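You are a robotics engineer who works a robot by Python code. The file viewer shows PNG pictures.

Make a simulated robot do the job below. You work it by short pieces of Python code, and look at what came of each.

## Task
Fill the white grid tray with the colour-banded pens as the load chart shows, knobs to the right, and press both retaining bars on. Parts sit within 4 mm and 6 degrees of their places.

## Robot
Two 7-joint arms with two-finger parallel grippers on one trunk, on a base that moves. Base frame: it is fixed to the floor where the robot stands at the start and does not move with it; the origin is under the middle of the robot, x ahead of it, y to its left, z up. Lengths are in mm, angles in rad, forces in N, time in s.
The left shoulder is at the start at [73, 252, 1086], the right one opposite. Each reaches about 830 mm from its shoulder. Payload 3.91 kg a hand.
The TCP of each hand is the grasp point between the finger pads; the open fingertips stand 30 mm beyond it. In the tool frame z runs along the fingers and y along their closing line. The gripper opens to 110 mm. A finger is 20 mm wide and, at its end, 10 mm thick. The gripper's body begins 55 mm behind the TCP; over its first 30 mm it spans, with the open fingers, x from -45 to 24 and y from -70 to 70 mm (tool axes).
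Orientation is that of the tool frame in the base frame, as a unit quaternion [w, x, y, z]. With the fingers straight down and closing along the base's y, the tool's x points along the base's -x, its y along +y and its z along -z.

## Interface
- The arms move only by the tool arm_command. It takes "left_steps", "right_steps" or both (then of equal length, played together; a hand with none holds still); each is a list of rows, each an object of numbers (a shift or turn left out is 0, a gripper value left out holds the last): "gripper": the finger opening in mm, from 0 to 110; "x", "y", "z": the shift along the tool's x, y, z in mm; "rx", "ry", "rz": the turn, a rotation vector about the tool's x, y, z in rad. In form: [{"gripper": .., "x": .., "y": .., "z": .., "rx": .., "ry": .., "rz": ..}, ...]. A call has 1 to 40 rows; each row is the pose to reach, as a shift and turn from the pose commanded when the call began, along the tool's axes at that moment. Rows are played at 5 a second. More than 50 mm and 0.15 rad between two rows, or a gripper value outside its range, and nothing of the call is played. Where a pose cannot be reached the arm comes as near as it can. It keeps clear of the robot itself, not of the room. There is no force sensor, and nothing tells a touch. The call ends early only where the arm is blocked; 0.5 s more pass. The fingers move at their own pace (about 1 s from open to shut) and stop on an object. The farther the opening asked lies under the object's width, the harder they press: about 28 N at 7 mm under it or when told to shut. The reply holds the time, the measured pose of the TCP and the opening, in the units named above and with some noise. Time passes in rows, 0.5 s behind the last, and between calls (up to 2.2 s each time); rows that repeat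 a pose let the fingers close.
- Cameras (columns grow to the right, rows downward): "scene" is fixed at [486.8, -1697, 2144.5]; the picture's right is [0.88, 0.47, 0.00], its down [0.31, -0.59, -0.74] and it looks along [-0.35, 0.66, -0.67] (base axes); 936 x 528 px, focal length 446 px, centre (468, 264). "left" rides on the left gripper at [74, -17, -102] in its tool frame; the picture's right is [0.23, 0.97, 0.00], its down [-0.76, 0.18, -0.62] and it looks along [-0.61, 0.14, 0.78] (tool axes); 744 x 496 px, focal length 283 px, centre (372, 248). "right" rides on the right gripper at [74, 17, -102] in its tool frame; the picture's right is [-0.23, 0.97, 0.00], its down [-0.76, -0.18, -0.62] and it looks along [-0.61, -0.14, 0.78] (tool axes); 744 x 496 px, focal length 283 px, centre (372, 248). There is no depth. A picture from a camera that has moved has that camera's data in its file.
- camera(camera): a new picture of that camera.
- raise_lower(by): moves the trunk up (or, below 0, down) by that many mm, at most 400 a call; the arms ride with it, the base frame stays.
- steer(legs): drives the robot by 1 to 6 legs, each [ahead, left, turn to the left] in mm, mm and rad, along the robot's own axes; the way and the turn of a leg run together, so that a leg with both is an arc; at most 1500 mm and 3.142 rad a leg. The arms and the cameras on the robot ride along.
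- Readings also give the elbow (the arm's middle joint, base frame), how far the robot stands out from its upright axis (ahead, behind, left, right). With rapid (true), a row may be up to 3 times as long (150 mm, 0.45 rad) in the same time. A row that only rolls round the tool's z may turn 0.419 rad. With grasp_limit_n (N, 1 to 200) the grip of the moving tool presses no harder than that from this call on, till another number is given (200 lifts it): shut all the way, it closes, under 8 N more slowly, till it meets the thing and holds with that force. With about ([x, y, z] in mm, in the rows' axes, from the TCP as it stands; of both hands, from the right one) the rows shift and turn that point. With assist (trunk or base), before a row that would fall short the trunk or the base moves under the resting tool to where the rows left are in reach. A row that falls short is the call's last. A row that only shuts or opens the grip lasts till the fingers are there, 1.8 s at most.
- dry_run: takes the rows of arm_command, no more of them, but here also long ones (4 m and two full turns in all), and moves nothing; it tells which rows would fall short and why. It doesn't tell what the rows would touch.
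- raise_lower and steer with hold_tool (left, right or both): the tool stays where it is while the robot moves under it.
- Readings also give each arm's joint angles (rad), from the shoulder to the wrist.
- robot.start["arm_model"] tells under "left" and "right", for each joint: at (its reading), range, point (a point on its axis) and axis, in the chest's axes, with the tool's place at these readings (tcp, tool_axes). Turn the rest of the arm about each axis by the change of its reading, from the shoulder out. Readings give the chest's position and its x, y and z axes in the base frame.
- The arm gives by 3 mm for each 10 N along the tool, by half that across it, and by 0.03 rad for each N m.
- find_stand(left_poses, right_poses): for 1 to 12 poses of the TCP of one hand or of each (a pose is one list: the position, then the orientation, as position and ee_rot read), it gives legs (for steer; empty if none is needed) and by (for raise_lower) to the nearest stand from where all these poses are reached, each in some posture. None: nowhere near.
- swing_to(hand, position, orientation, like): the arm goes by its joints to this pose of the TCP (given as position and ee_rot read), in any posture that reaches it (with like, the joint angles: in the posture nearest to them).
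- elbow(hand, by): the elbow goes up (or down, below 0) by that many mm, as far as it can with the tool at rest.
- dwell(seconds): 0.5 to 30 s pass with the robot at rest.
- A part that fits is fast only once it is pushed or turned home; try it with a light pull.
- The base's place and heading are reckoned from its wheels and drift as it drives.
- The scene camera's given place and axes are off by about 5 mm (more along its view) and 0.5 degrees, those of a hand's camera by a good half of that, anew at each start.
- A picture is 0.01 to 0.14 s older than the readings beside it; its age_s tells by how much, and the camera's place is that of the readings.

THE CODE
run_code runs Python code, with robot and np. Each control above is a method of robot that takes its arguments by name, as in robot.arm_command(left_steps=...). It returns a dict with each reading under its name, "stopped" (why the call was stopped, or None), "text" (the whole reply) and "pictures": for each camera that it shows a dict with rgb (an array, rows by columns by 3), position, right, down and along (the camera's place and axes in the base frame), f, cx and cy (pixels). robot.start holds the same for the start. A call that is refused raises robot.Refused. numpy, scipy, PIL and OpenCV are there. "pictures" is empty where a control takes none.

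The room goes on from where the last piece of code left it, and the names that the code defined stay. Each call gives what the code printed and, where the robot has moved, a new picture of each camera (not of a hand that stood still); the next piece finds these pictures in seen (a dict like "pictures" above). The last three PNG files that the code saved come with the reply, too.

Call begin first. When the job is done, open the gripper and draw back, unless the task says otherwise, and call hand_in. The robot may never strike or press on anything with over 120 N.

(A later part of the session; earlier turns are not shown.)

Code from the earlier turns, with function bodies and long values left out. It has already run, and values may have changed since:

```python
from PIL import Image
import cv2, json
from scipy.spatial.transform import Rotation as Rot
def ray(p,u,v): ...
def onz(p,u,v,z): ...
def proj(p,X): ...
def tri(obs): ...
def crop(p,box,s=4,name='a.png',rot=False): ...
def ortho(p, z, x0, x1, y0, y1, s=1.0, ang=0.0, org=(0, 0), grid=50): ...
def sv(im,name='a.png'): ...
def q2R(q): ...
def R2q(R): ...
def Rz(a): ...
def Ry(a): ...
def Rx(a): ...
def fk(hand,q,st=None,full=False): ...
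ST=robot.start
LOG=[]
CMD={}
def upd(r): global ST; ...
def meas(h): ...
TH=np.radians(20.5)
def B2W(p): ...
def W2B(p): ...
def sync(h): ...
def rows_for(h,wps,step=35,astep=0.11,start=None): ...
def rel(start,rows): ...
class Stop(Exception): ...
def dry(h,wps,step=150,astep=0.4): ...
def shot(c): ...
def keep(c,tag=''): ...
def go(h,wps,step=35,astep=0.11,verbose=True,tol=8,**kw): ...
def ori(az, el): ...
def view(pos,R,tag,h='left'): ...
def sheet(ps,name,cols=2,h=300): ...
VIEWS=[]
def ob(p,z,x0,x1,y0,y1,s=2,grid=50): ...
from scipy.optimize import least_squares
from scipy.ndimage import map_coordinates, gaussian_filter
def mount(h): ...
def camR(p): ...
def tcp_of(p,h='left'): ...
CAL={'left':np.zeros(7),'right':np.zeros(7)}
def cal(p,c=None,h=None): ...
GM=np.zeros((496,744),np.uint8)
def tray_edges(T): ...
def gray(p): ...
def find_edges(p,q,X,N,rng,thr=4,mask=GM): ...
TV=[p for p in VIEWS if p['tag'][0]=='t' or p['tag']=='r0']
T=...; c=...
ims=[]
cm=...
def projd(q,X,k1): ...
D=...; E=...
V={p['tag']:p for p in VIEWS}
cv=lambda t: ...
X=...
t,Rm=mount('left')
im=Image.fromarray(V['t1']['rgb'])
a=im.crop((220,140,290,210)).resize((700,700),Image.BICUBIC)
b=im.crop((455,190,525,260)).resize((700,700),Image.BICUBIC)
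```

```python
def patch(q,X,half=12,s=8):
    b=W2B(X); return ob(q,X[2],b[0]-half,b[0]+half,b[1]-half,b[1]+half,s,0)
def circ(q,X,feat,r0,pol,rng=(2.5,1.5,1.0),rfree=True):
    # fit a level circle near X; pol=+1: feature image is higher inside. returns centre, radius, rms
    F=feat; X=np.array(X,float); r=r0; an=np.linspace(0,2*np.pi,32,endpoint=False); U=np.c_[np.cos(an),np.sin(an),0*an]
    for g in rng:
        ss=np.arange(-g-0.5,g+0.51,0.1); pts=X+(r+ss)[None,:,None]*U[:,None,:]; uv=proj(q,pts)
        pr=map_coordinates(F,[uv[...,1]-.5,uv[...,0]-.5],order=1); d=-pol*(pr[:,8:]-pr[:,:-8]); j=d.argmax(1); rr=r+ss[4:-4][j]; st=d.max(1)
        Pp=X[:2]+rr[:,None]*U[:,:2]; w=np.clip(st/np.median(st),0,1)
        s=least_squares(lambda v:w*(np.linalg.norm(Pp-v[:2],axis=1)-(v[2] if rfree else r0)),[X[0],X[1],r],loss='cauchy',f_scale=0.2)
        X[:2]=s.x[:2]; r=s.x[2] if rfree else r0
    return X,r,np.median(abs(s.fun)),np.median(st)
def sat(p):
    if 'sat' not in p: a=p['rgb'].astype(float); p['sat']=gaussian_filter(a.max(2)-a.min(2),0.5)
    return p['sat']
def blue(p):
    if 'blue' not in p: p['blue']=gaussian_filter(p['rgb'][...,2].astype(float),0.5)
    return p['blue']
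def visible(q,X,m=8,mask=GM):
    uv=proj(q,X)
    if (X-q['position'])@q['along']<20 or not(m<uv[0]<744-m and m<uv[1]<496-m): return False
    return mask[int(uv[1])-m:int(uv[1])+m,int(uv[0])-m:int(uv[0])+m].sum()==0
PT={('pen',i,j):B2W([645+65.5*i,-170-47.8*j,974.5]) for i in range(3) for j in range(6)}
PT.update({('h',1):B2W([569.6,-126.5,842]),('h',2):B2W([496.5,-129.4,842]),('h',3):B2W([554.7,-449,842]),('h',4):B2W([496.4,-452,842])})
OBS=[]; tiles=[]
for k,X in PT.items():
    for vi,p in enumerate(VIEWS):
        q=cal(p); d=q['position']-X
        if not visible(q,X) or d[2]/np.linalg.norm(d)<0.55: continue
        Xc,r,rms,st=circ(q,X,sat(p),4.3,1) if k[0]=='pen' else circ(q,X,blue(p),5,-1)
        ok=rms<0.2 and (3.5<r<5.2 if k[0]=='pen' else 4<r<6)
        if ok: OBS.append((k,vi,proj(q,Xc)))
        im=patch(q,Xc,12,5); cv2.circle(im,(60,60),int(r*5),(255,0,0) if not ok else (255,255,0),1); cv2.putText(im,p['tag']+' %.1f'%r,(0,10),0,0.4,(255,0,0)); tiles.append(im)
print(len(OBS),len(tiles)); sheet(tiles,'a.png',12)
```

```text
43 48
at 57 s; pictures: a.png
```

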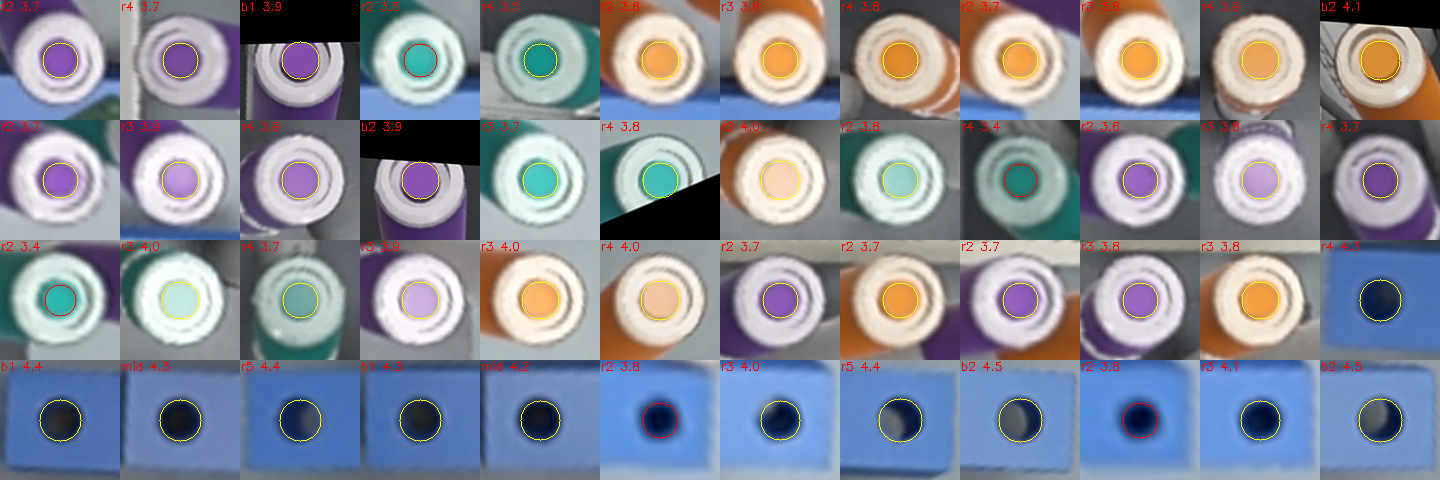

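```python
def avgpose(a,b,w=0.5):
    return a[0]*(1-w)+b[0]*w, a[1]@Rot.from_rotvec(w*Rot.from_matrix(a[1].T@b[1]).as_rotvec()).as_matrix()
def pose_of(p,h='left'):
    a=tcp_of(p,h); a=(a[0]+a[1]@np.array([0.4,0,0.3]),a[1]); return avgpose(a,p['tcp'])
def camat(pose,c,p=None,h='left'):
    t,Rm=mount(h); Rc=pose[1]@Rm; R2=Rc@Rot.from_rotvec(np.array(c[3:6])/1000).as_matrix()
    q=dict(p or {}); q.update(position=pose[0]+pose[1]@t+Rc@np.array(c[:3]),right=R2[:,0],down=R2[:,1],along=R2[:,2],f=283.2,cx=372,cy=248); return q
def pert(pose,d): return pose[0]+d[:3], Rot.from_rotvec(np.array(d[3:6])/1000).as_matrix()@pose[1]
for p in VIEWS: p['pose']=pose_of(p)
X,N=tray_edges(T); EE={p['tag']:find_edges(p,cal(p,np.r_[d,0]),X,N,2) for p,d in zip(TV,D)}
keys=[k for k in PT if sum(o[0]==k for o in OBS)>=2]
FC=np.array([(263.7,155.3),(263.8,192.0),(485.2,203.3),(469.2,233.0)])
def unpack(v): return v[:6],v[6:16],v[16:19],v[19:19+3*len(keys)].reshape(-1,3),v[19+3*len(keys):].reshape(-1,6)
def res(v,wf=1.0):
    c,T_,f,Pp,DD=unpack(v); X,N=tray_edges(T_); out=[]
    qs=[camat(pert(p['pose'],d),c) for p,d in zip(VIEWS,DD)]
    for p,q in zip(VIEWS,qs):
        if p['tag'] in EE:
            e=EE[p['tag']]; out.append(((proj(q,X[e[:,0].astype(int)])-e[:,1:3])*e[:,3:5]).sum(1)/0.6)
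    for k,vi,uv in OBS:
        if k in keys: out.append((proj(qs[vi],Pp[keys.index(k)])-uv)/0.3)
    q=camat((np.zeros(3),np.eye(3)),c); w,g,z=10+f[0],55+f[1],30+f[2]
    out.append(wf*(proj(q,[[w,-g,z],[-w,-g,z],[w,g,z],[-w,g,z]])-FC).ravel()/0.5); out.append(f/0.5)
    out+= [c[:3]/4,c[3:]/6,(DD/[.6,.6,.6,1.5,1.5,1.5]).ravel()]
    return np.concatenate(out)
v0=np.r_[CAL['left'][:6],T,0,0,0,np.array([PT[k] for k in keys]).ravel(),np.zeros(6*len(VIEWS))]
for wf in (0,1):
    s=least_squares(res,v0,loss='soft_l1',f_scale=2,args=(wf,)); c,T2,f,Pp,DD=unpack(s.x)
    sd=np.sqrt(np.diag(np.linalg.inv(s.jac.T@s.jac)))
    print('wf',wf,'c',c,'sd',sd[:6],'\nT',T2,sd[6:10],'f',f,DD.std(0))
    print(proj(camat((np.zeros(3),np.eye(3)),c),[[10,-55,30],[-10,-55,30],[10,55,30],[-10,55,30]])-FC)
for k,X in zip(keys,Pp): print(k,W2B(X))
```

```text
wf 0 c [-1.16  3.97  4.88  4.47 -2.18  0.4 ] sd [0.4  0.62 1.   0.88 1.04 1.41] 
T [639.61 149.68   4.92 840.09  34.01  11.03  45.48 115.81 158.23   3.39] [0.38 0.33 1.62 1.1 ] f [ 0.  0. -0.] [0.3  0.18 0.35 1.19 0.71 0.89]
[[ 1.59 -1.18]
 [ 1.53 -0.05]
 [-3.27 -1.67]
 [-3.64 -0.77]]
wf 1 c [-1.67  3.3   6.28  4.39 -2.59  1.11] sd [0.19 0.34 0.73 0.87 0.95 1.18] 
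T [640.09 149.73   4.14 838.75  33.97  11.02  45.44 115.7  158.07   3.39] [0.25 0.3  1.4  0.78] f [-0.36  0.7  -0.15] [0.3  0.3  0.35 1.22 0.69 0.91]
[[ 1.6  -0.68]
 [ 1.57  0.79]
 [-1.13 -0.93]
 [-1.78  0.2 ]]
('pen', 0, 0) [ 645.24 -170.5   974.04]
('pen', 0, 2) [ 645.47 -266.29  973.76]
('pen', 0, 3) [ 645.6  -314.21  973.66]
('pen', 0, 4) [ 645.76 -362.04  973.74]
('pen', 0, 5) [ 646.   -409.9   973.88]
('pen', 1, 2) [ 711.32 -266.05  973.76]
('pen', 1, 3) [ 711.47 -313.98  973.66]
('pen', 1, 5) [ 711.71 -409.74  973.69]
('pen', 2, 3) [ 777.22 -313.66  973.68]
('h', 1) [ 569.58 -125.74  842.76]
('h', 2) [ 496.59 -129.7   842.48]
('h', 3) [ 556.07 -448.29  842.17]
('h', 4) [ 497.85 -452.13  842.34]
at 57 s; pictures: none, as the robot has not moved
```

```python
CL=np.array(c); T=np.array(T2)
for p,d in zip(VIEWS,DD): p['q']=camat(pert(p['pose'],d),CL,p); p['q'].pop('q',None)
PW={k:X for k,X in zip(keys,Pp)}
TC=B2W([T[0],T[1],T[3]])
TH=TH+0.0038; RB=Rz(TH); TC_B=W2B(TC); T[:2]=TC_B[:2]; T[2]-=3.8
print('tray centre',TC_B)
for k in PW: print(k,W2B(PW[k]))
def wall(q,A,B,z0,z1,s=10):
    # picture of the upright plane from bench point A to B
    A=np.array(A,float);B=np.array(B,float); n=int(np.linalg.norm(B-A)*s); zs=z1-(np.arange(int((z1-z0)*s))+.5)/s
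    xy=A+(B-A)*((np.arange(n)+.5)/n)[:,None]
    Pw=np.concatenate([np.broadcast_to(xy,(len(zs),n,2)),np.broadcast_to(zs[:,None,None],(len(zs),n,1))],-1)@RB.T
    uv=proj(q,Pw).astype(np.float32); im=np.ascontiguousarray(cv2.remap(q['rgb'],uv[...,0]-.5,uv[...,1]-.5,cv2.INTER_CUBIC))
    for z in range(int(np.ceil(z0/5))*5,int(z1)+1,5):
        r=int((z1-z)*s); cv2.line(im,(0,r),(12,r),(255,0,0),1); cv2.line(im,(n-12,r),(n,r),(255,0,0),1); cv2.putText(im,str(z),(14,r+4),0,0.4,(255,0,0),1)
    return im
cx,cy=TC_B[:2]
ims=[wall(V['t8']['q'],(cx+147.5,cy+25),(cx+147.5,cy-25),815,850),wall(V['t1']['q'],(cx+25,cy+158.1),(cx-25,cy+158.1),815,850),wall(V['t4']['q'],(cx+125,cy-3.4),(cx+75,cy-3.4),815,850),
 wall(V['t5']['q'],(cx-85+5.5,cy+5),(cx-85+5.5,cy-45),815,850),wall(V['t3']['q'],(cx+85-5.5,cy+5),(cx+85-5.5,cy-45),815,850),wall(V['t4']['q'],(cx-85+5.5,cy-110),(cx-85+5.5,cy-160),815,850)]
sheet(ims,'a.png',3)
ims=[wall(V['t3']['q'],(cx-162,cy-80.75+15),(cx-162,cy-80.75-15),830,880),wall(V['t4']['q'],(cx-162,cy-80.75+15),(cx-162,cy-80.75-15),830,880),wall(V['t5']['q'],(cx-162,cy-80.75+15),(cx-162,cy-80.75-15),830,880),wall(V['t3']['q'],(cx+162,cy+80.75+15),(cx+162,cy+80.75-15),830,880),wall(V['t1']['q'],(cx+162,cy-80.75+15),(cx+162,cy-80.75-15),830,880)]
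sheet(ims,'b.png',5)
qq=lambda t:V[t]['q']
for nm,o in dict(chart_bl=[('r1',975-744,174),('r2',225,495-300)],stand=[('r1',792-744,131),('r2',70,482-300)]).items():
    X,e=tri([(qq(t),u,v) for t,u,v in o]); print(nm,W2B(X),e)
sv(np.vstack([np.array(Image.fromarray(V[t]['rgb'][:280,:500]).resize((1250,700),Image.LANCZOS)) for t in ('r1','r2')]),'c.png')
```

```text
tray centre [640.66 147.3  838.75]
('pen', 0, 0) [ 644.59 -172.95  974.04]
('pen', 0, 2) [ 644.45 -268.74  973.76]
('pen', 0, 3) [ 644.41 -316.66  973.66]
('pen', 0, 4) [ 644.37 -364.49  973.74]
('pen', 0, 5) [ 644.44 -412.36  973.88]
('pen', 1, 2) [ 710.3  -268.75  973.76]
('pen', 1, 3) [ 710.27 -316.69  973.66]
('pen', 1, 5) [ 710.15 -412.44  973.69]
('pen', 2, 3) [ 776.02 -316.61  973.68]
('h', 1) [ 569.1  -127.9   842.76]
('h', 2) [ 496.1  -131.58  842.48]
('h', 3) [ 554.37 -450.4   842.17]
('h', 4) [ 496.13 -454.01  842.34]
chart_bl [ 873.27 -235.74  783.04] [[-4.9, -1.4], [4.6, 0.6]]
stand [1014.82 -203.48  825.84] [[0.6, 0.1], [-0.5, 0.0]]
at 57 s; pictures: a.png, b.png, c.png
```

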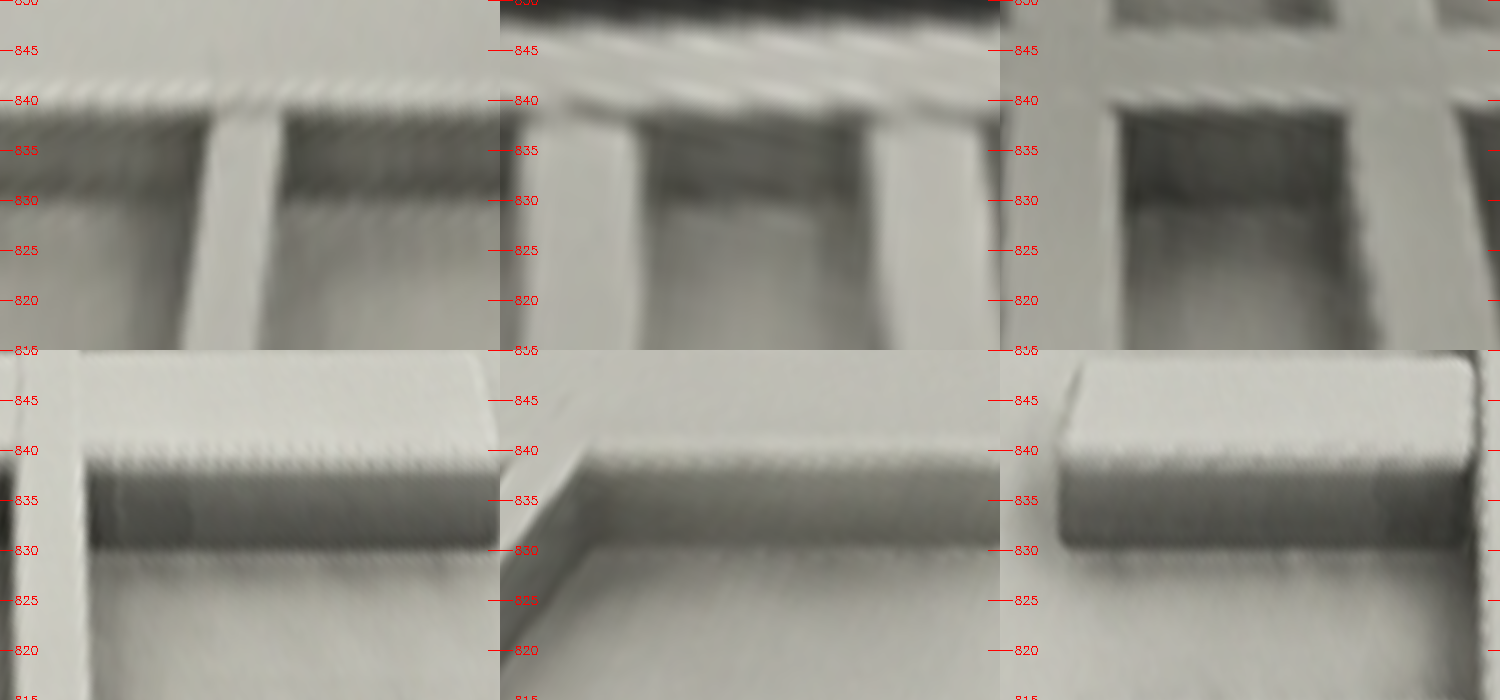

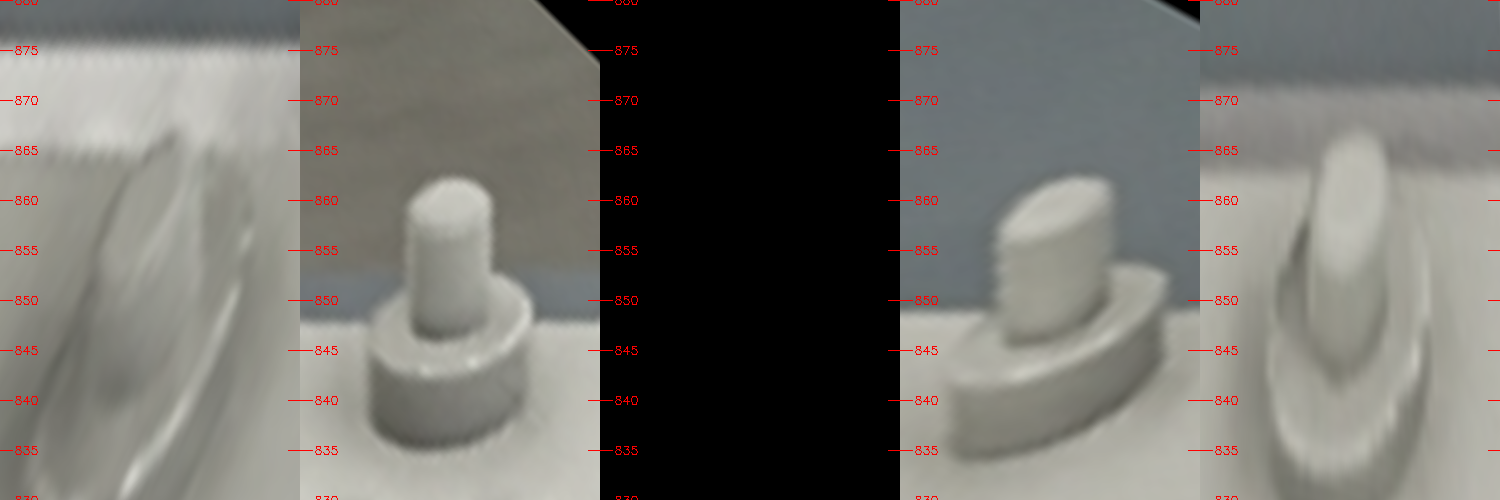

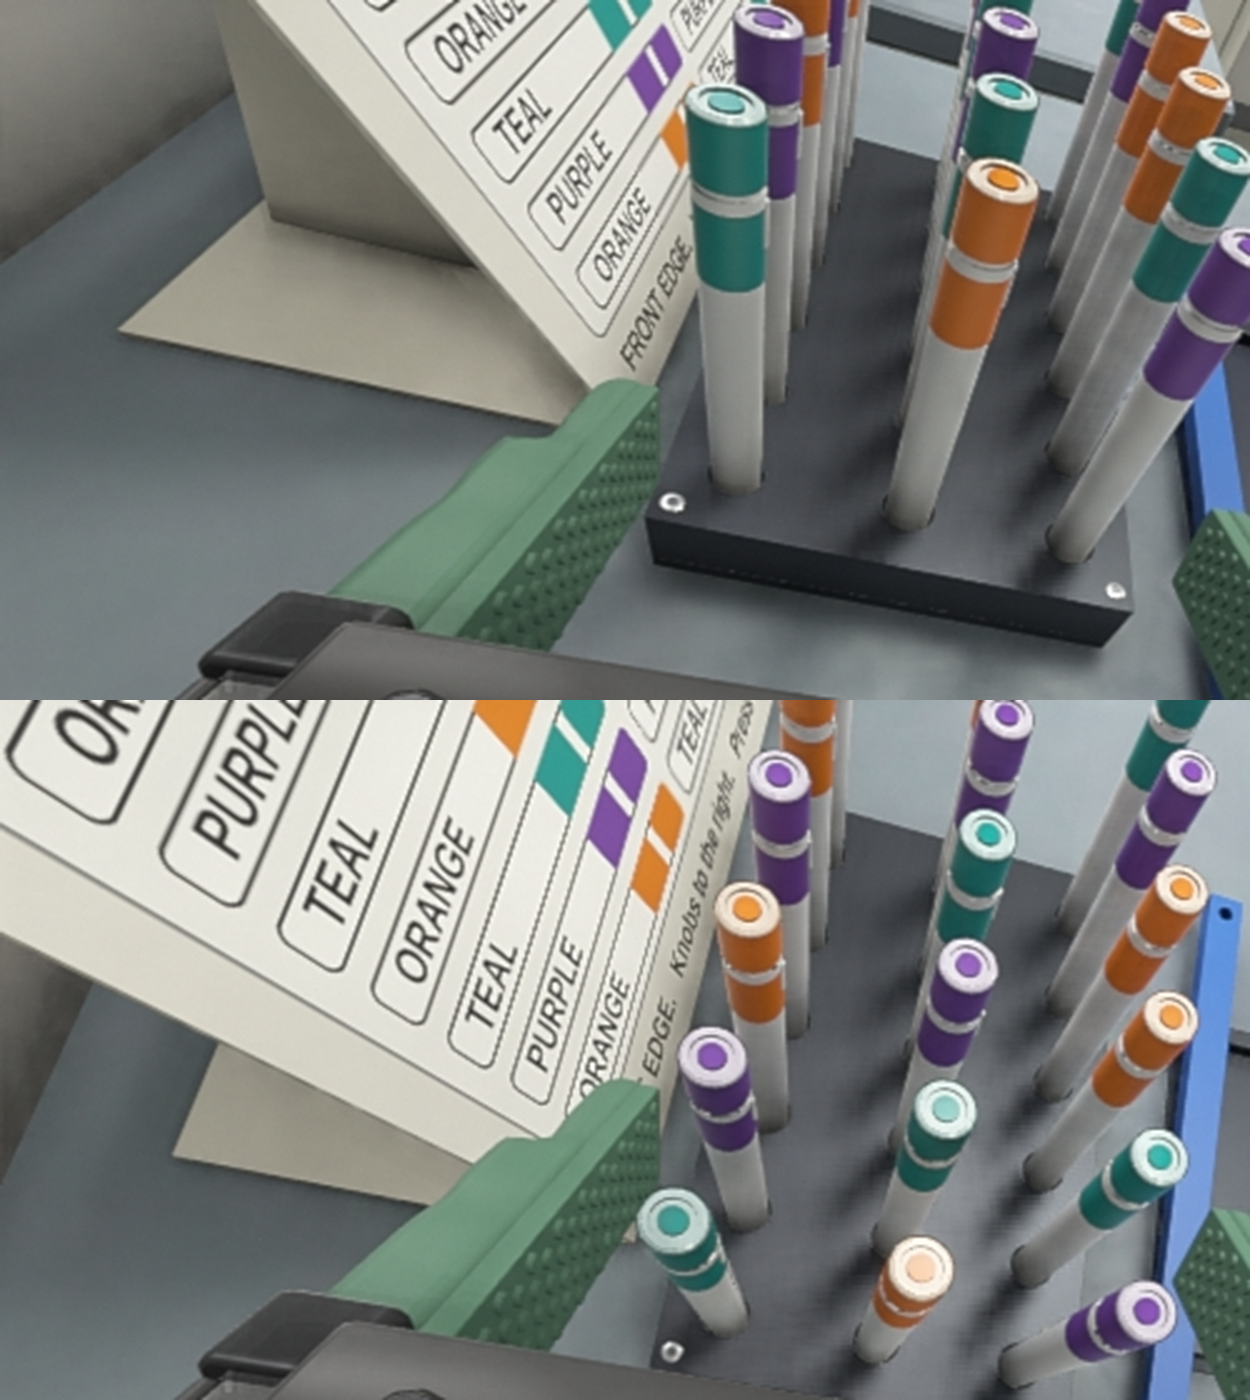

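```python
print(W2B(onz(qq('r2'),253,217,821)))
for o in ([('r1',647/2.5,112/2.5),('r2',614/2.5,168/2.5)],[('r1',617/2.5,50/2.5),('r2',571/2.5,115/2.5)],[('r1',447/2.5,100/2.5),('r2',410/2.5,324/2.5)]):
    X,e=tri([(qq(t),u,v) for t,u,v in o]); print(W2B(X),e)
ims=[wall(qq('r1'),(776+35,-172.9),(776-35,-172.9),815,985,5),wall(qq('r1'),(710.3+35,-172.9),(710.3-35,-172.9),815,985,5),wall(qq('r1'),(644.5+35,-172.9),(644.5-35,-172.9),815,985,5),wall(qq('b2'),(644.5,-364.5+35),(644.5,-364.5-35),815,985,5)]
sheet(ims,'a.png',4)
```

```text
[ 827.99 -203.8   821.  ]
[ 855.52 -348.68  879.5 ] [[0.3, 0.1], [-0.3, -0.1]]
[ 866.3  -349.72  900.65] [[-0.1, -0.1], [0.2, 0.0]]
[ 880.63 -236.18  923.97] [[-1.6, -0.8], [1.6, 0.2]]
at 57 s; pictures: a.png
```

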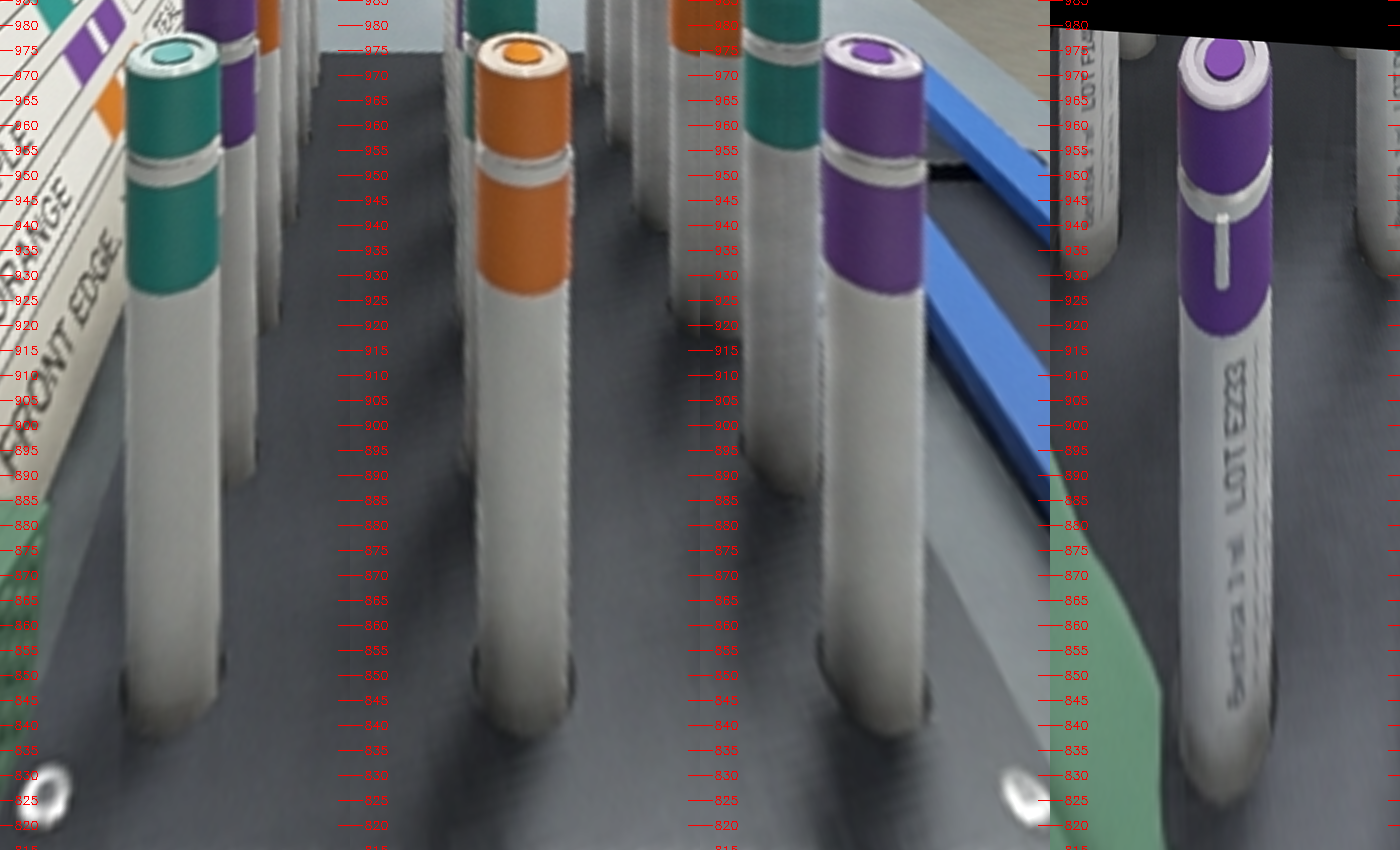

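```python
RACK=[list('PTOOPT'),list('OTPTPO'),list('TPOPOT')]  # front, middle, back; left to right
def pen_xy(i,j): return np.array([644.5+65.8*i,-172.95-47.88*j])
def cell(col,k): # k=0 back .. 8 front
    return np.array([TC_B[0]+(4-k)*34.0,TC_B[1]+(80.75 if col=='L' else -80.75),839.0])
def look(h='left',tag='',wait=0.5):
    if wait: upd(robot.dwell(seconds=wait))
    p=shot(h); p.update(tag=tag,cam=h,tcp=meas(h),g=ST[h+'_gripper_width'],cmd=CMD[h]); p['pose']=pose_of(p,h)
    p['q']=camat(p['pose'],CL if h=='left' else CR,p,h); PICS.append(p); return p
PICS=[]; CR=np.zeros(6)
def comp(target,true,cmd):
    # command that should give the true pose `target`, when command `cmd` gave `true`
    dR=cmd[1]@true[1].T
    return target[0]+(cmd[0]-true[0]), dR@target[1]
def perr(a,b): return np.r_[W2B(a[0]-b[0]),1000*W2B(Rot.from_matrix(a[1]@b[1].T).as_rotvec())]
EL=12; AZ=-78; ZC=23.5; ZG=911
def pickpose(i,j,back=0,up=0,el=None,zc=None,zg=None):
    el=EL if el is None else el; zc=ZC if zc is None else zc; zg=ZG if zg is None else zg
    Rm=ori(AZ,el); d=B2W([np.cos(np.radians(AZ)),np.sin(np.radians(AZ)),0])
    return B2W([*pen_xy(i,j),zg+up])-back*d-zc*Rm[:,2],Rm
for i in range(3):
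    for j in (0,5): print(i,j,dry('left',[(B2W([660,0,1000]),ori(AZ,30)),pickpose(i,j,60,30),pickpose(i,j,40),pickpose(i,j),pickpose(i,j,0,40)]))
go('left',[(B2W([640,0,1000]),ori(AZ,30),{'g':44}),pickpose(0,0,70,30),pickpose(0,0,35)])
p=look(tag='pre00'); print(perr(p['pose'],CMD['left']),W2B(ST['left_elbow']))
im=p['rgb'].copy()
for i in range(3):
  for j in range(2):
    for z in (850,911,930,974):
        an=np.linspace(0,6.283,30); pts=proj(p['q'],B2W([*pen_xy(i,j),z])+9*np.c_[np.cos(an),np.sin(an),0*an]); cv2.polylines(im,[np.round(pts*16-8).astype(np.int32)],True,(255,0,0),1,cv2.LINE_AA,4)
sv(cv2.resize(im,None,fx=2,fy=2,interpolation=cv2.INTER_CUBIC))
```

```text
0 0 every row is in reach
0 5 every row is in reach
1 0 every row is in reach
1 5 every row is in reach
2 0 every row is in reach
2 5 every row is in reach
left t 59.4 B [ 634.41 -116.78  917.6 ] err [ 1.97 -0.55  1.71] aerr(mrad) [-4.91 -2.27 -2.69] g 44.1 q [ 1.75  1.32 -1.94  1.95  0.55  0.42 -2.54]
[ 1.93 -0.15  1.66 -5.8  -2.51 -1.55] [ 450.02  283.86 1121.7 ]
at 60 s; pictures: scene, left, a.png
```

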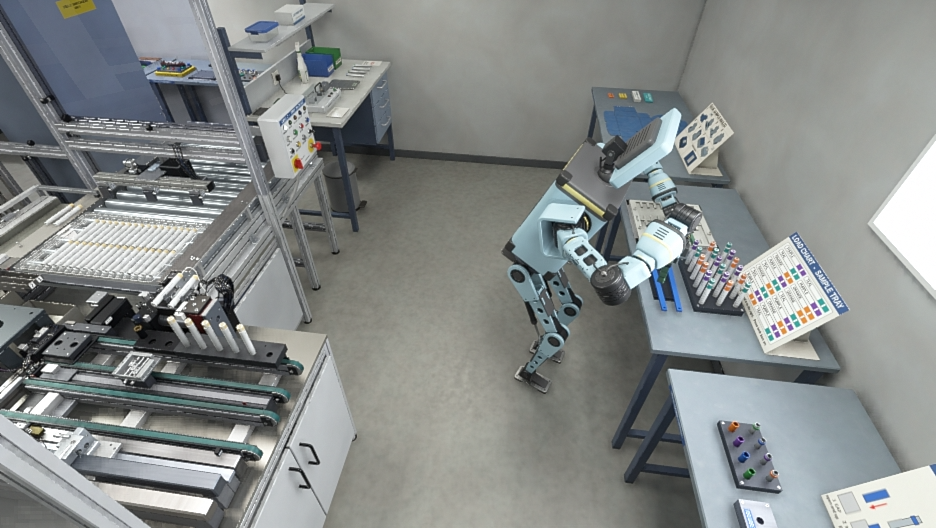

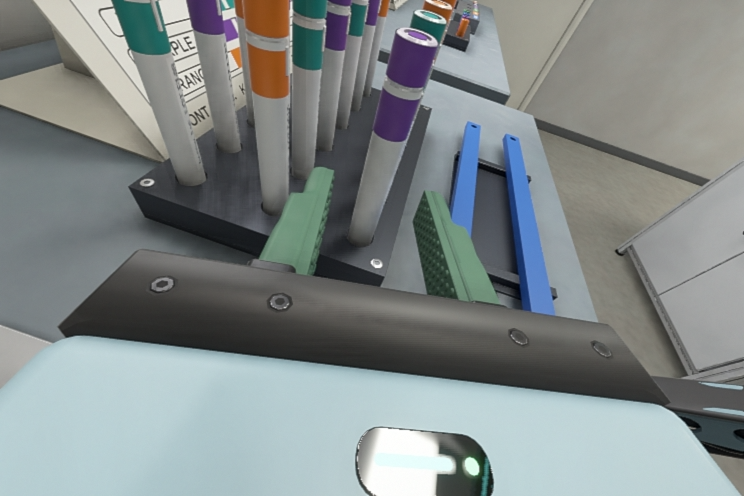

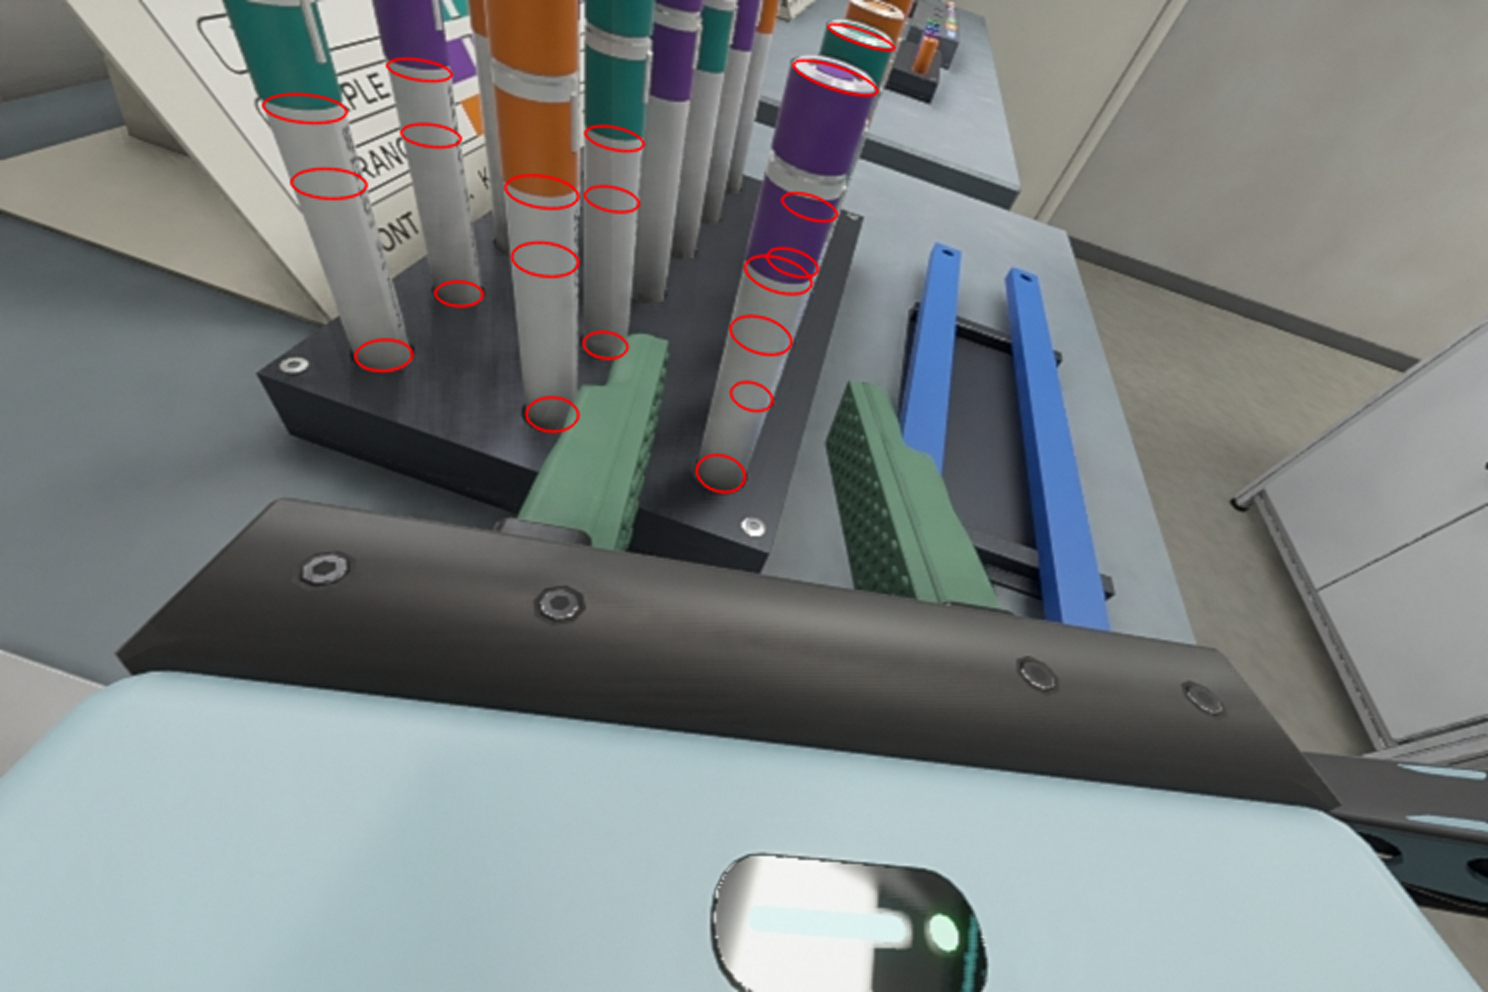

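```python
tgt=comp(pickpose(0,0),p['pose'],CMD['left'])
go('left',[tgt],step=15)
p1=look(tag='at00'); print(perr(p1['pose'],pickpose(0,0)))
def grip(w,h='left',n=1,**kw):
    r=upd(robot.arm_command(**{h+'_steps':[{'gripper':float(w)}]*n},**kw)); LOG.append(r['text'])
    if r['stopped']: print(r['text'])
    return ST[h+'_gripper_width']
print(grip(0,grasp_limit_n=20),ST['t'])
p2=look(tag='cl00'); print(perr(p2['pose'],pickpose(0,0)),p2['g'])
def zoom(ps,box=(272,0,492,300),s=3,name='a.png'):
    sv(np.hstack([cv2.resize((p['rgb'] if isinstance(p,dict) else p)[box[1]:box[3],box[0]:box[2]],None,fx=s,fy=s,interpolation=cv2.INTER_CUBIC) for p in ps]),name)
zoom([p1,p2])
```

```text
left t 61.1 B [ 639.11 -151.28  913.9 ] err [ 1.32 -0.96 -0.33] aerr(mrad) [-2.27 -4.5   6.38] g 44.1 q [ 1.68  1.24 -1.85  1.94  0.64  0.33 -2.62]
[-0.64 -0.37 -1.77  2.88 -2.13  6.1 ]
17.8 63.1
[-0.63 -0.37 -1.67  3.37 -2.78  6.67] 17.8
at 64 s; pictures: scene, left, a.png
```

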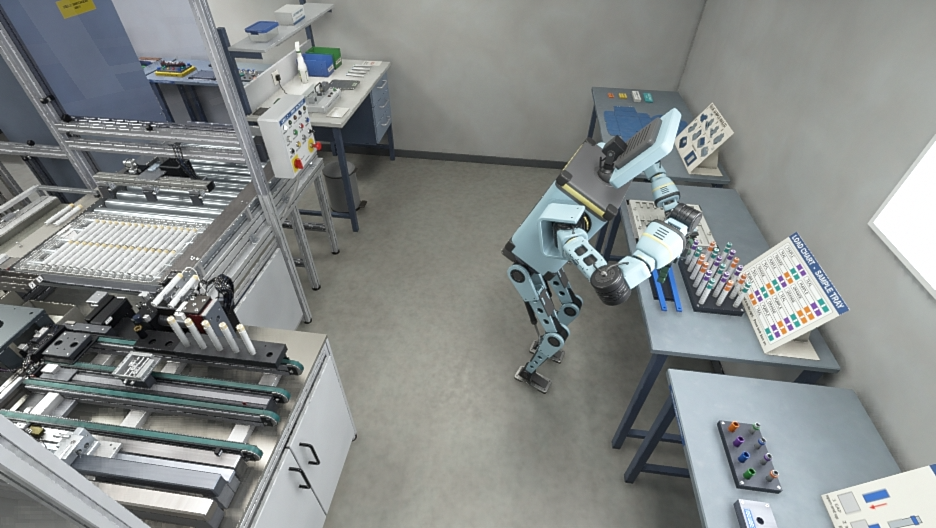

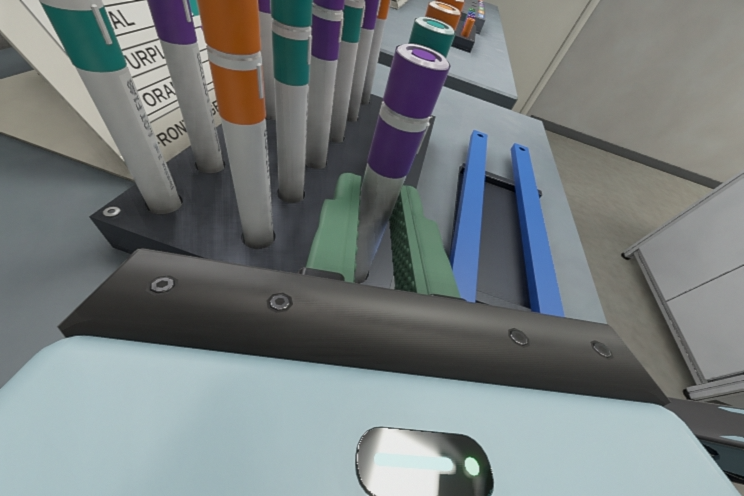

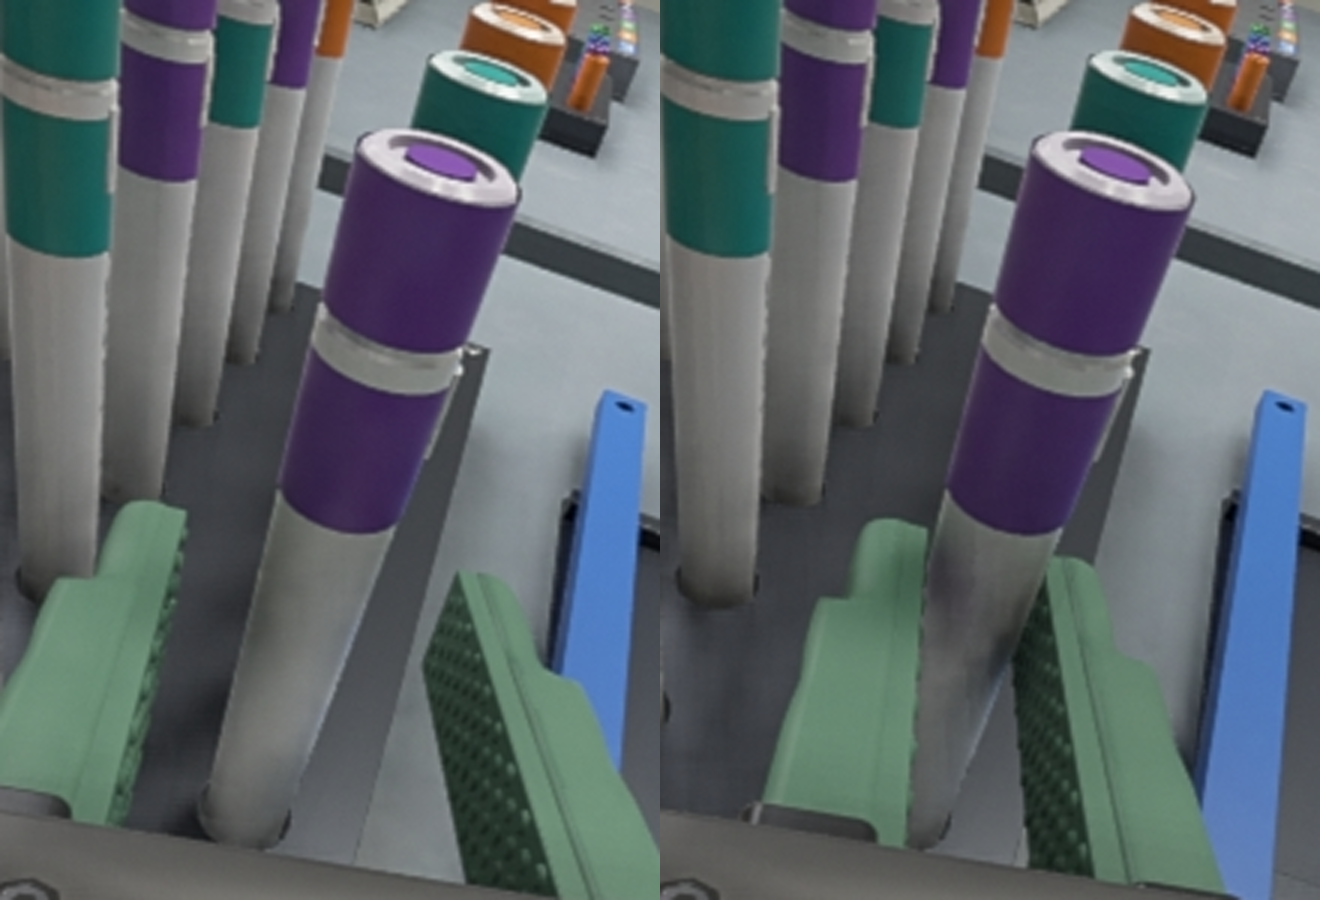

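```python
def shifted(pose,d): return pose[0]+B2W(d),pose[1]
c0=CMD['left']
go('left',[(*shifted(c0,[0,0,45]),{'step':10})])
p3=look(tag='up00'); print(perr(p3['pose'],pickpose(0,0)),p3['g'])
go('left',[shifted(c0,[-10,70,70])])
p4=look(tag='out00')
zoom([p3,p4])
```

```text
left t 65.0 B [ 638.65 -150.25  961.5 ] err [0.85 0.07 2.27] aerr(mrad) [-2.27 -4.5   6.38] g 17.8 q [ 1.85  1.3  -1.91  2.03  0.52  0.27 -2.42]
[-0.18  0.79 45.96  3.07 -2.76  7.29] 17.8
left t 66.7 B [630.93 -80.19 983.9 ] err [ 3.14  0.13 -0.33] aerr(mrad) [-1.29 -3.25  3.31] g 17.8 q [ 2.05  1.51 -2.06  2.06  0.16  0.42 -2.07]
at 67 s; pictures: scene, left, a.png
```

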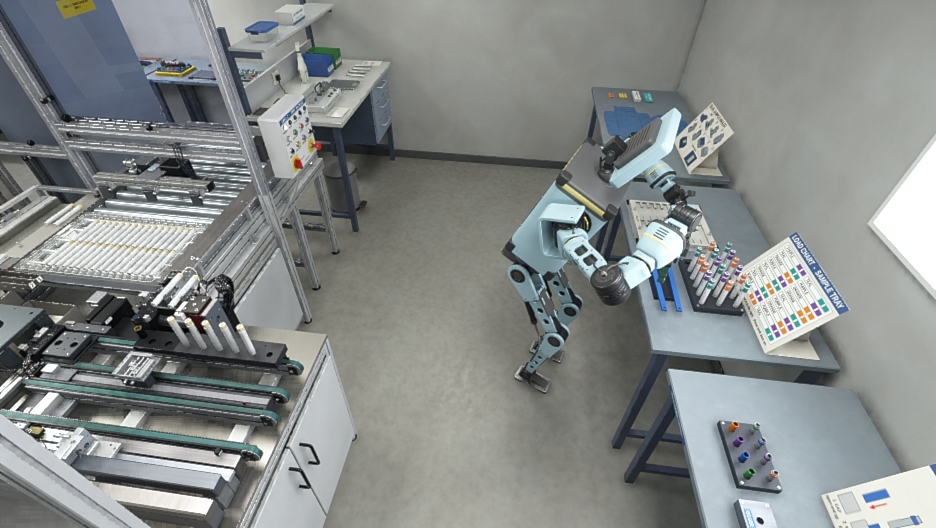

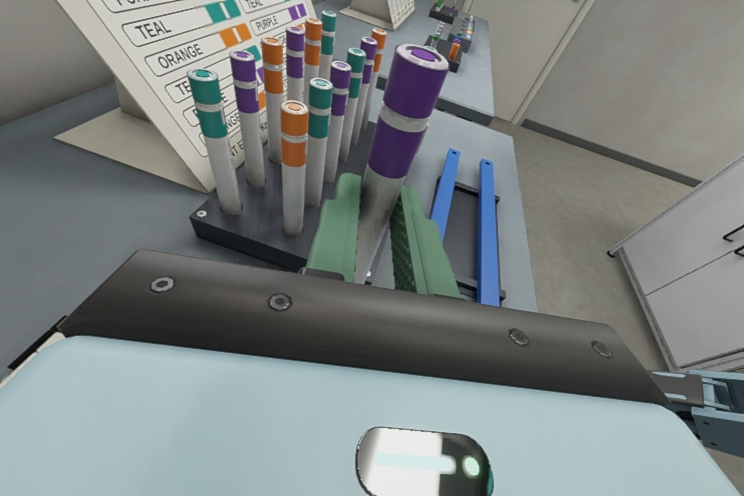

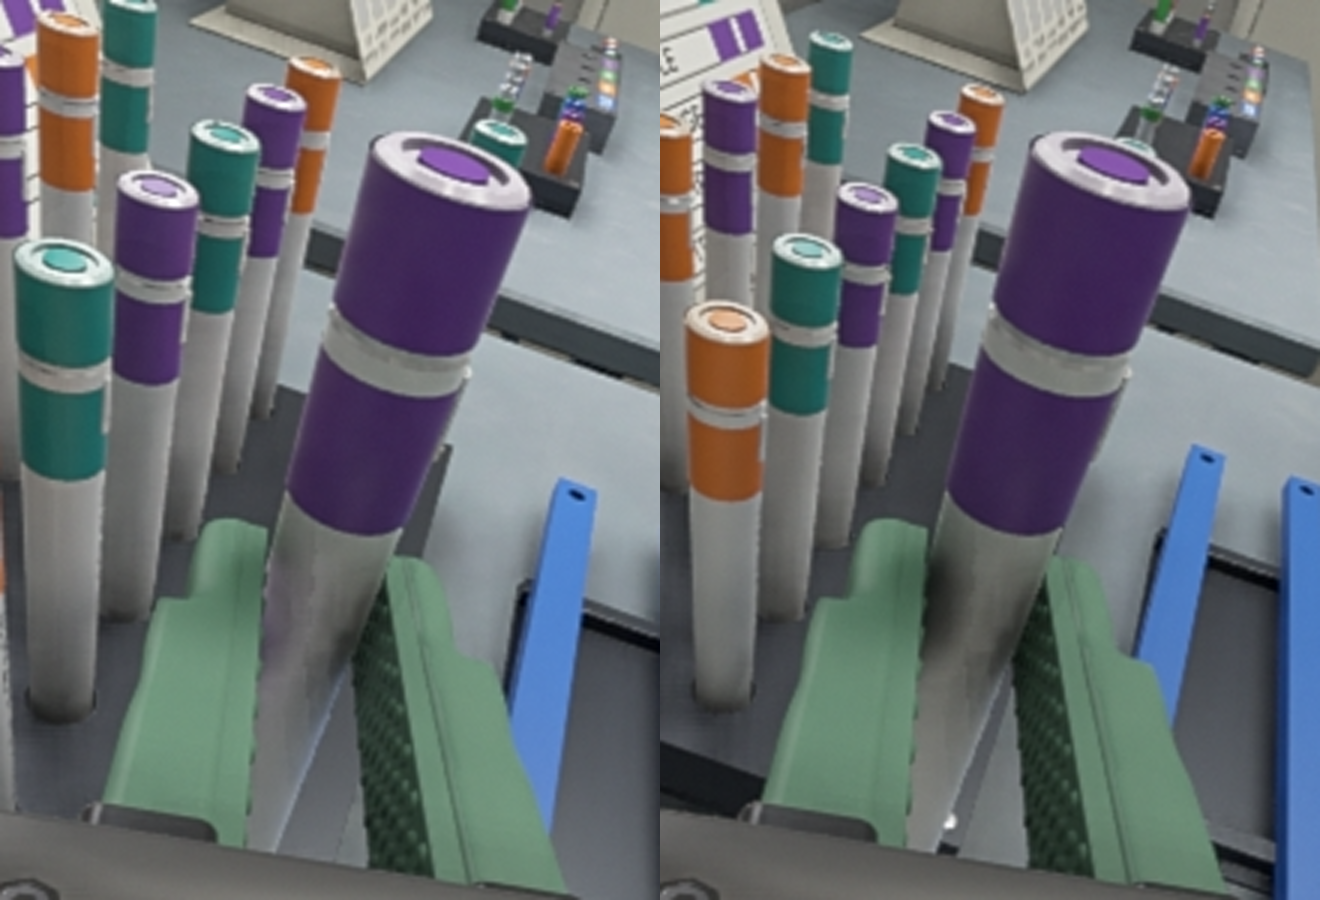

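```python
def lookat(C,Pt,uv=(372,130),h='right',camtop=False,up=None):
    C=B2W(C);Pt=B2W(Pt); a=(Pt-C)/np.linalg.norm(Pt-C); t,Rm=mount(h)
    b=Rm@np.array([(uv[0]-372)/283.2,(uv[1]-248)/283.2,1]); b/=np.linalg.norm(b)
    upv=np.array([0,0,1.]) if up is None else B2W(up)
    Rt=Rot.align_vectors([a,upv],[b,[1. if camtop else -1.,0,0]],weights=[np.inf,1])[0].as_matrix()
    return C-Rt@t,Rt
sync('right')
tg=lookat((400,-240,1040),(634,-103,965))
print(W2B(tg[0]),W2B(tg[1].T))
wp=[(B2W([430,-400,1130]),tg[1]),tg]
print(dry('right',wp))
```

```text
[ 514.55 -185.29 1050.32] [[-0.44 -0.26 -0.86]
 [-0.55  0.83  0.03]
 [ 0.71  0.49 -0.51]]
right hand would fall short: row 4, 5 (row 4: joint 4 at its end (1 is at the shoulder); short by 24.0 mm and 0.157 rad; another posture of the arm reaches the last pose; with assist the robot looks for a place from which the rows are in reach)
at 67 s; pictures: scene
```

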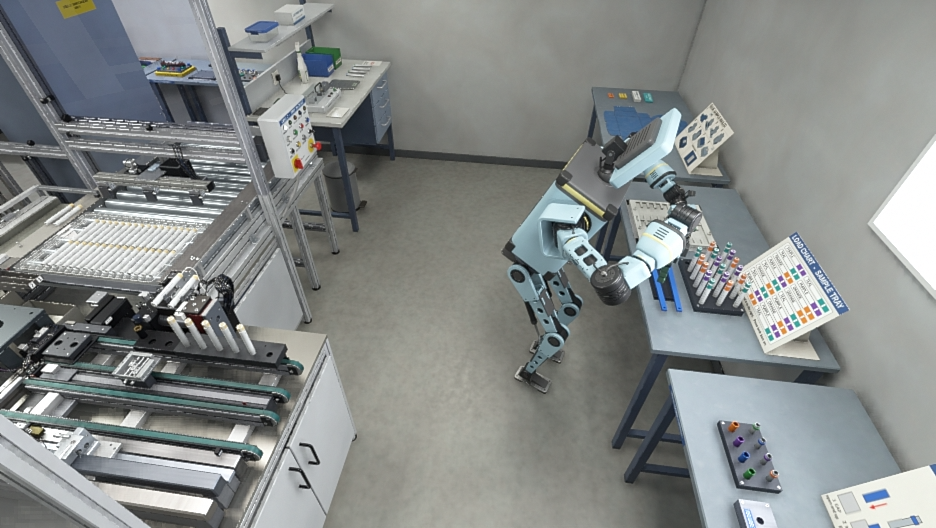

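```python
for C in [(440,-270,1020),(460,-290,1010),(450,-250,1000),(480,-300,1040),(430,-200,990)]:
  for uv in [(372,130),(372,170)]:
    tg=lookat(C,(634,-103,965),uv)
    wp=[(B2W([480,-420,1100]),tg[1]),tg]
    print(C,uv,W2B(tg[0]),dry('right',wp)[:140])
```

```text
(440, -270, 1020) (372, 130) [ 542.2  -196.09 1037.67] every row is in reach
(440, -270, 1020) (372, 170) [ 541.13 -192.61 1022.04] every row is in reach
(460, -290, 1010) (372, 130) [ 552.91 -205.8  1032.33] right hand would fall short: row 5 (row 5: joint 7 at its end (1 is at the shoulder); short by 10.0 mm and 0.087 rad; another posture of the
(460, -290, 1010) (372, 170) [ 551.86 -202.04 1016.77] right hand would fall short: row 4 (row 4: joint 7 at its end (1 is at the shoulder); short by 14.0 mm and 0.105 rad; another posture of the
(450, -250, 1000) (372, 130) [ 553.76 -180.75 1025.68] every row is in reach
(450, -250, 1000) (372, 170) [ 553.6  -176.62 1010.18] every row is in reach
(480, -300, 1040) (372, 130) [ 566.42 -206.76 1047.6 ] right hand would fall short: row 5, 6 (row 5: joint 7 at its end (1 is at the shoulder); short by 24.0 mm and 0.192 rad; another posture of 
(480, -300, 1040) (372, 170) [ 563.92 -204.54 1031.9 ] right hand would fall short: row 4, 5 (row 4: joint 7 at its end (1 is at the shoulder); short by 23.0 mm and 0.175 rad; another posture of 
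(430, -200, 990) (372, 130) [ 545.88 -156.71 1020.3 ] right hand would fall short: row 6 (row 6: joint 5 at its end (1 is at the shoulder); short by 65.0 mm and 0.0 rad; another posture of the a
(430, -200, 990) (372, 170) [ 547.19 -152.39 1004.9 ] every row is in reach
at 67 s; pictures: scene
```

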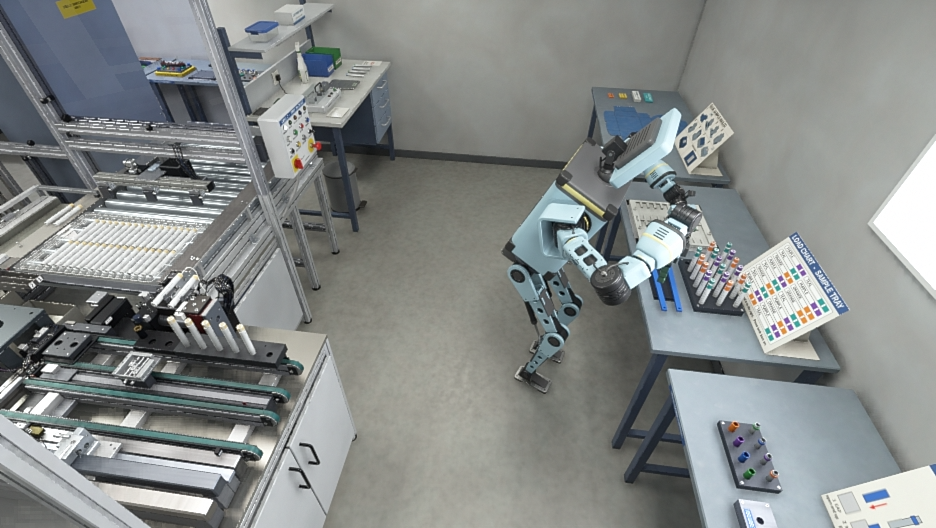

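```python
tg=lookat((440,-270,1020),(634,-103,965),(372,130))
go('right',[(B2W([480,-420,1100]),tg[1]),tg])
pr=look('right','side'); pl=look('left','side')
crop(pr,(100,0,600,300),3,'a.png',rot=True)
print(W2B(pl['pose'][0]))
```

```text
right t 71.8 B [ 544.68 -198.85 1038.2 ] err [ 2.47 -2.76  0.53] aerr(mrad) [-1.66 -0.8  -2.39] g 109.9 q [ 1.67  0.24 -1.38  2.04 -2.48  0.93 -2.36]
[630.54 -79.85 984.39]
at 73 s; pictures: scene, right, a.png
```

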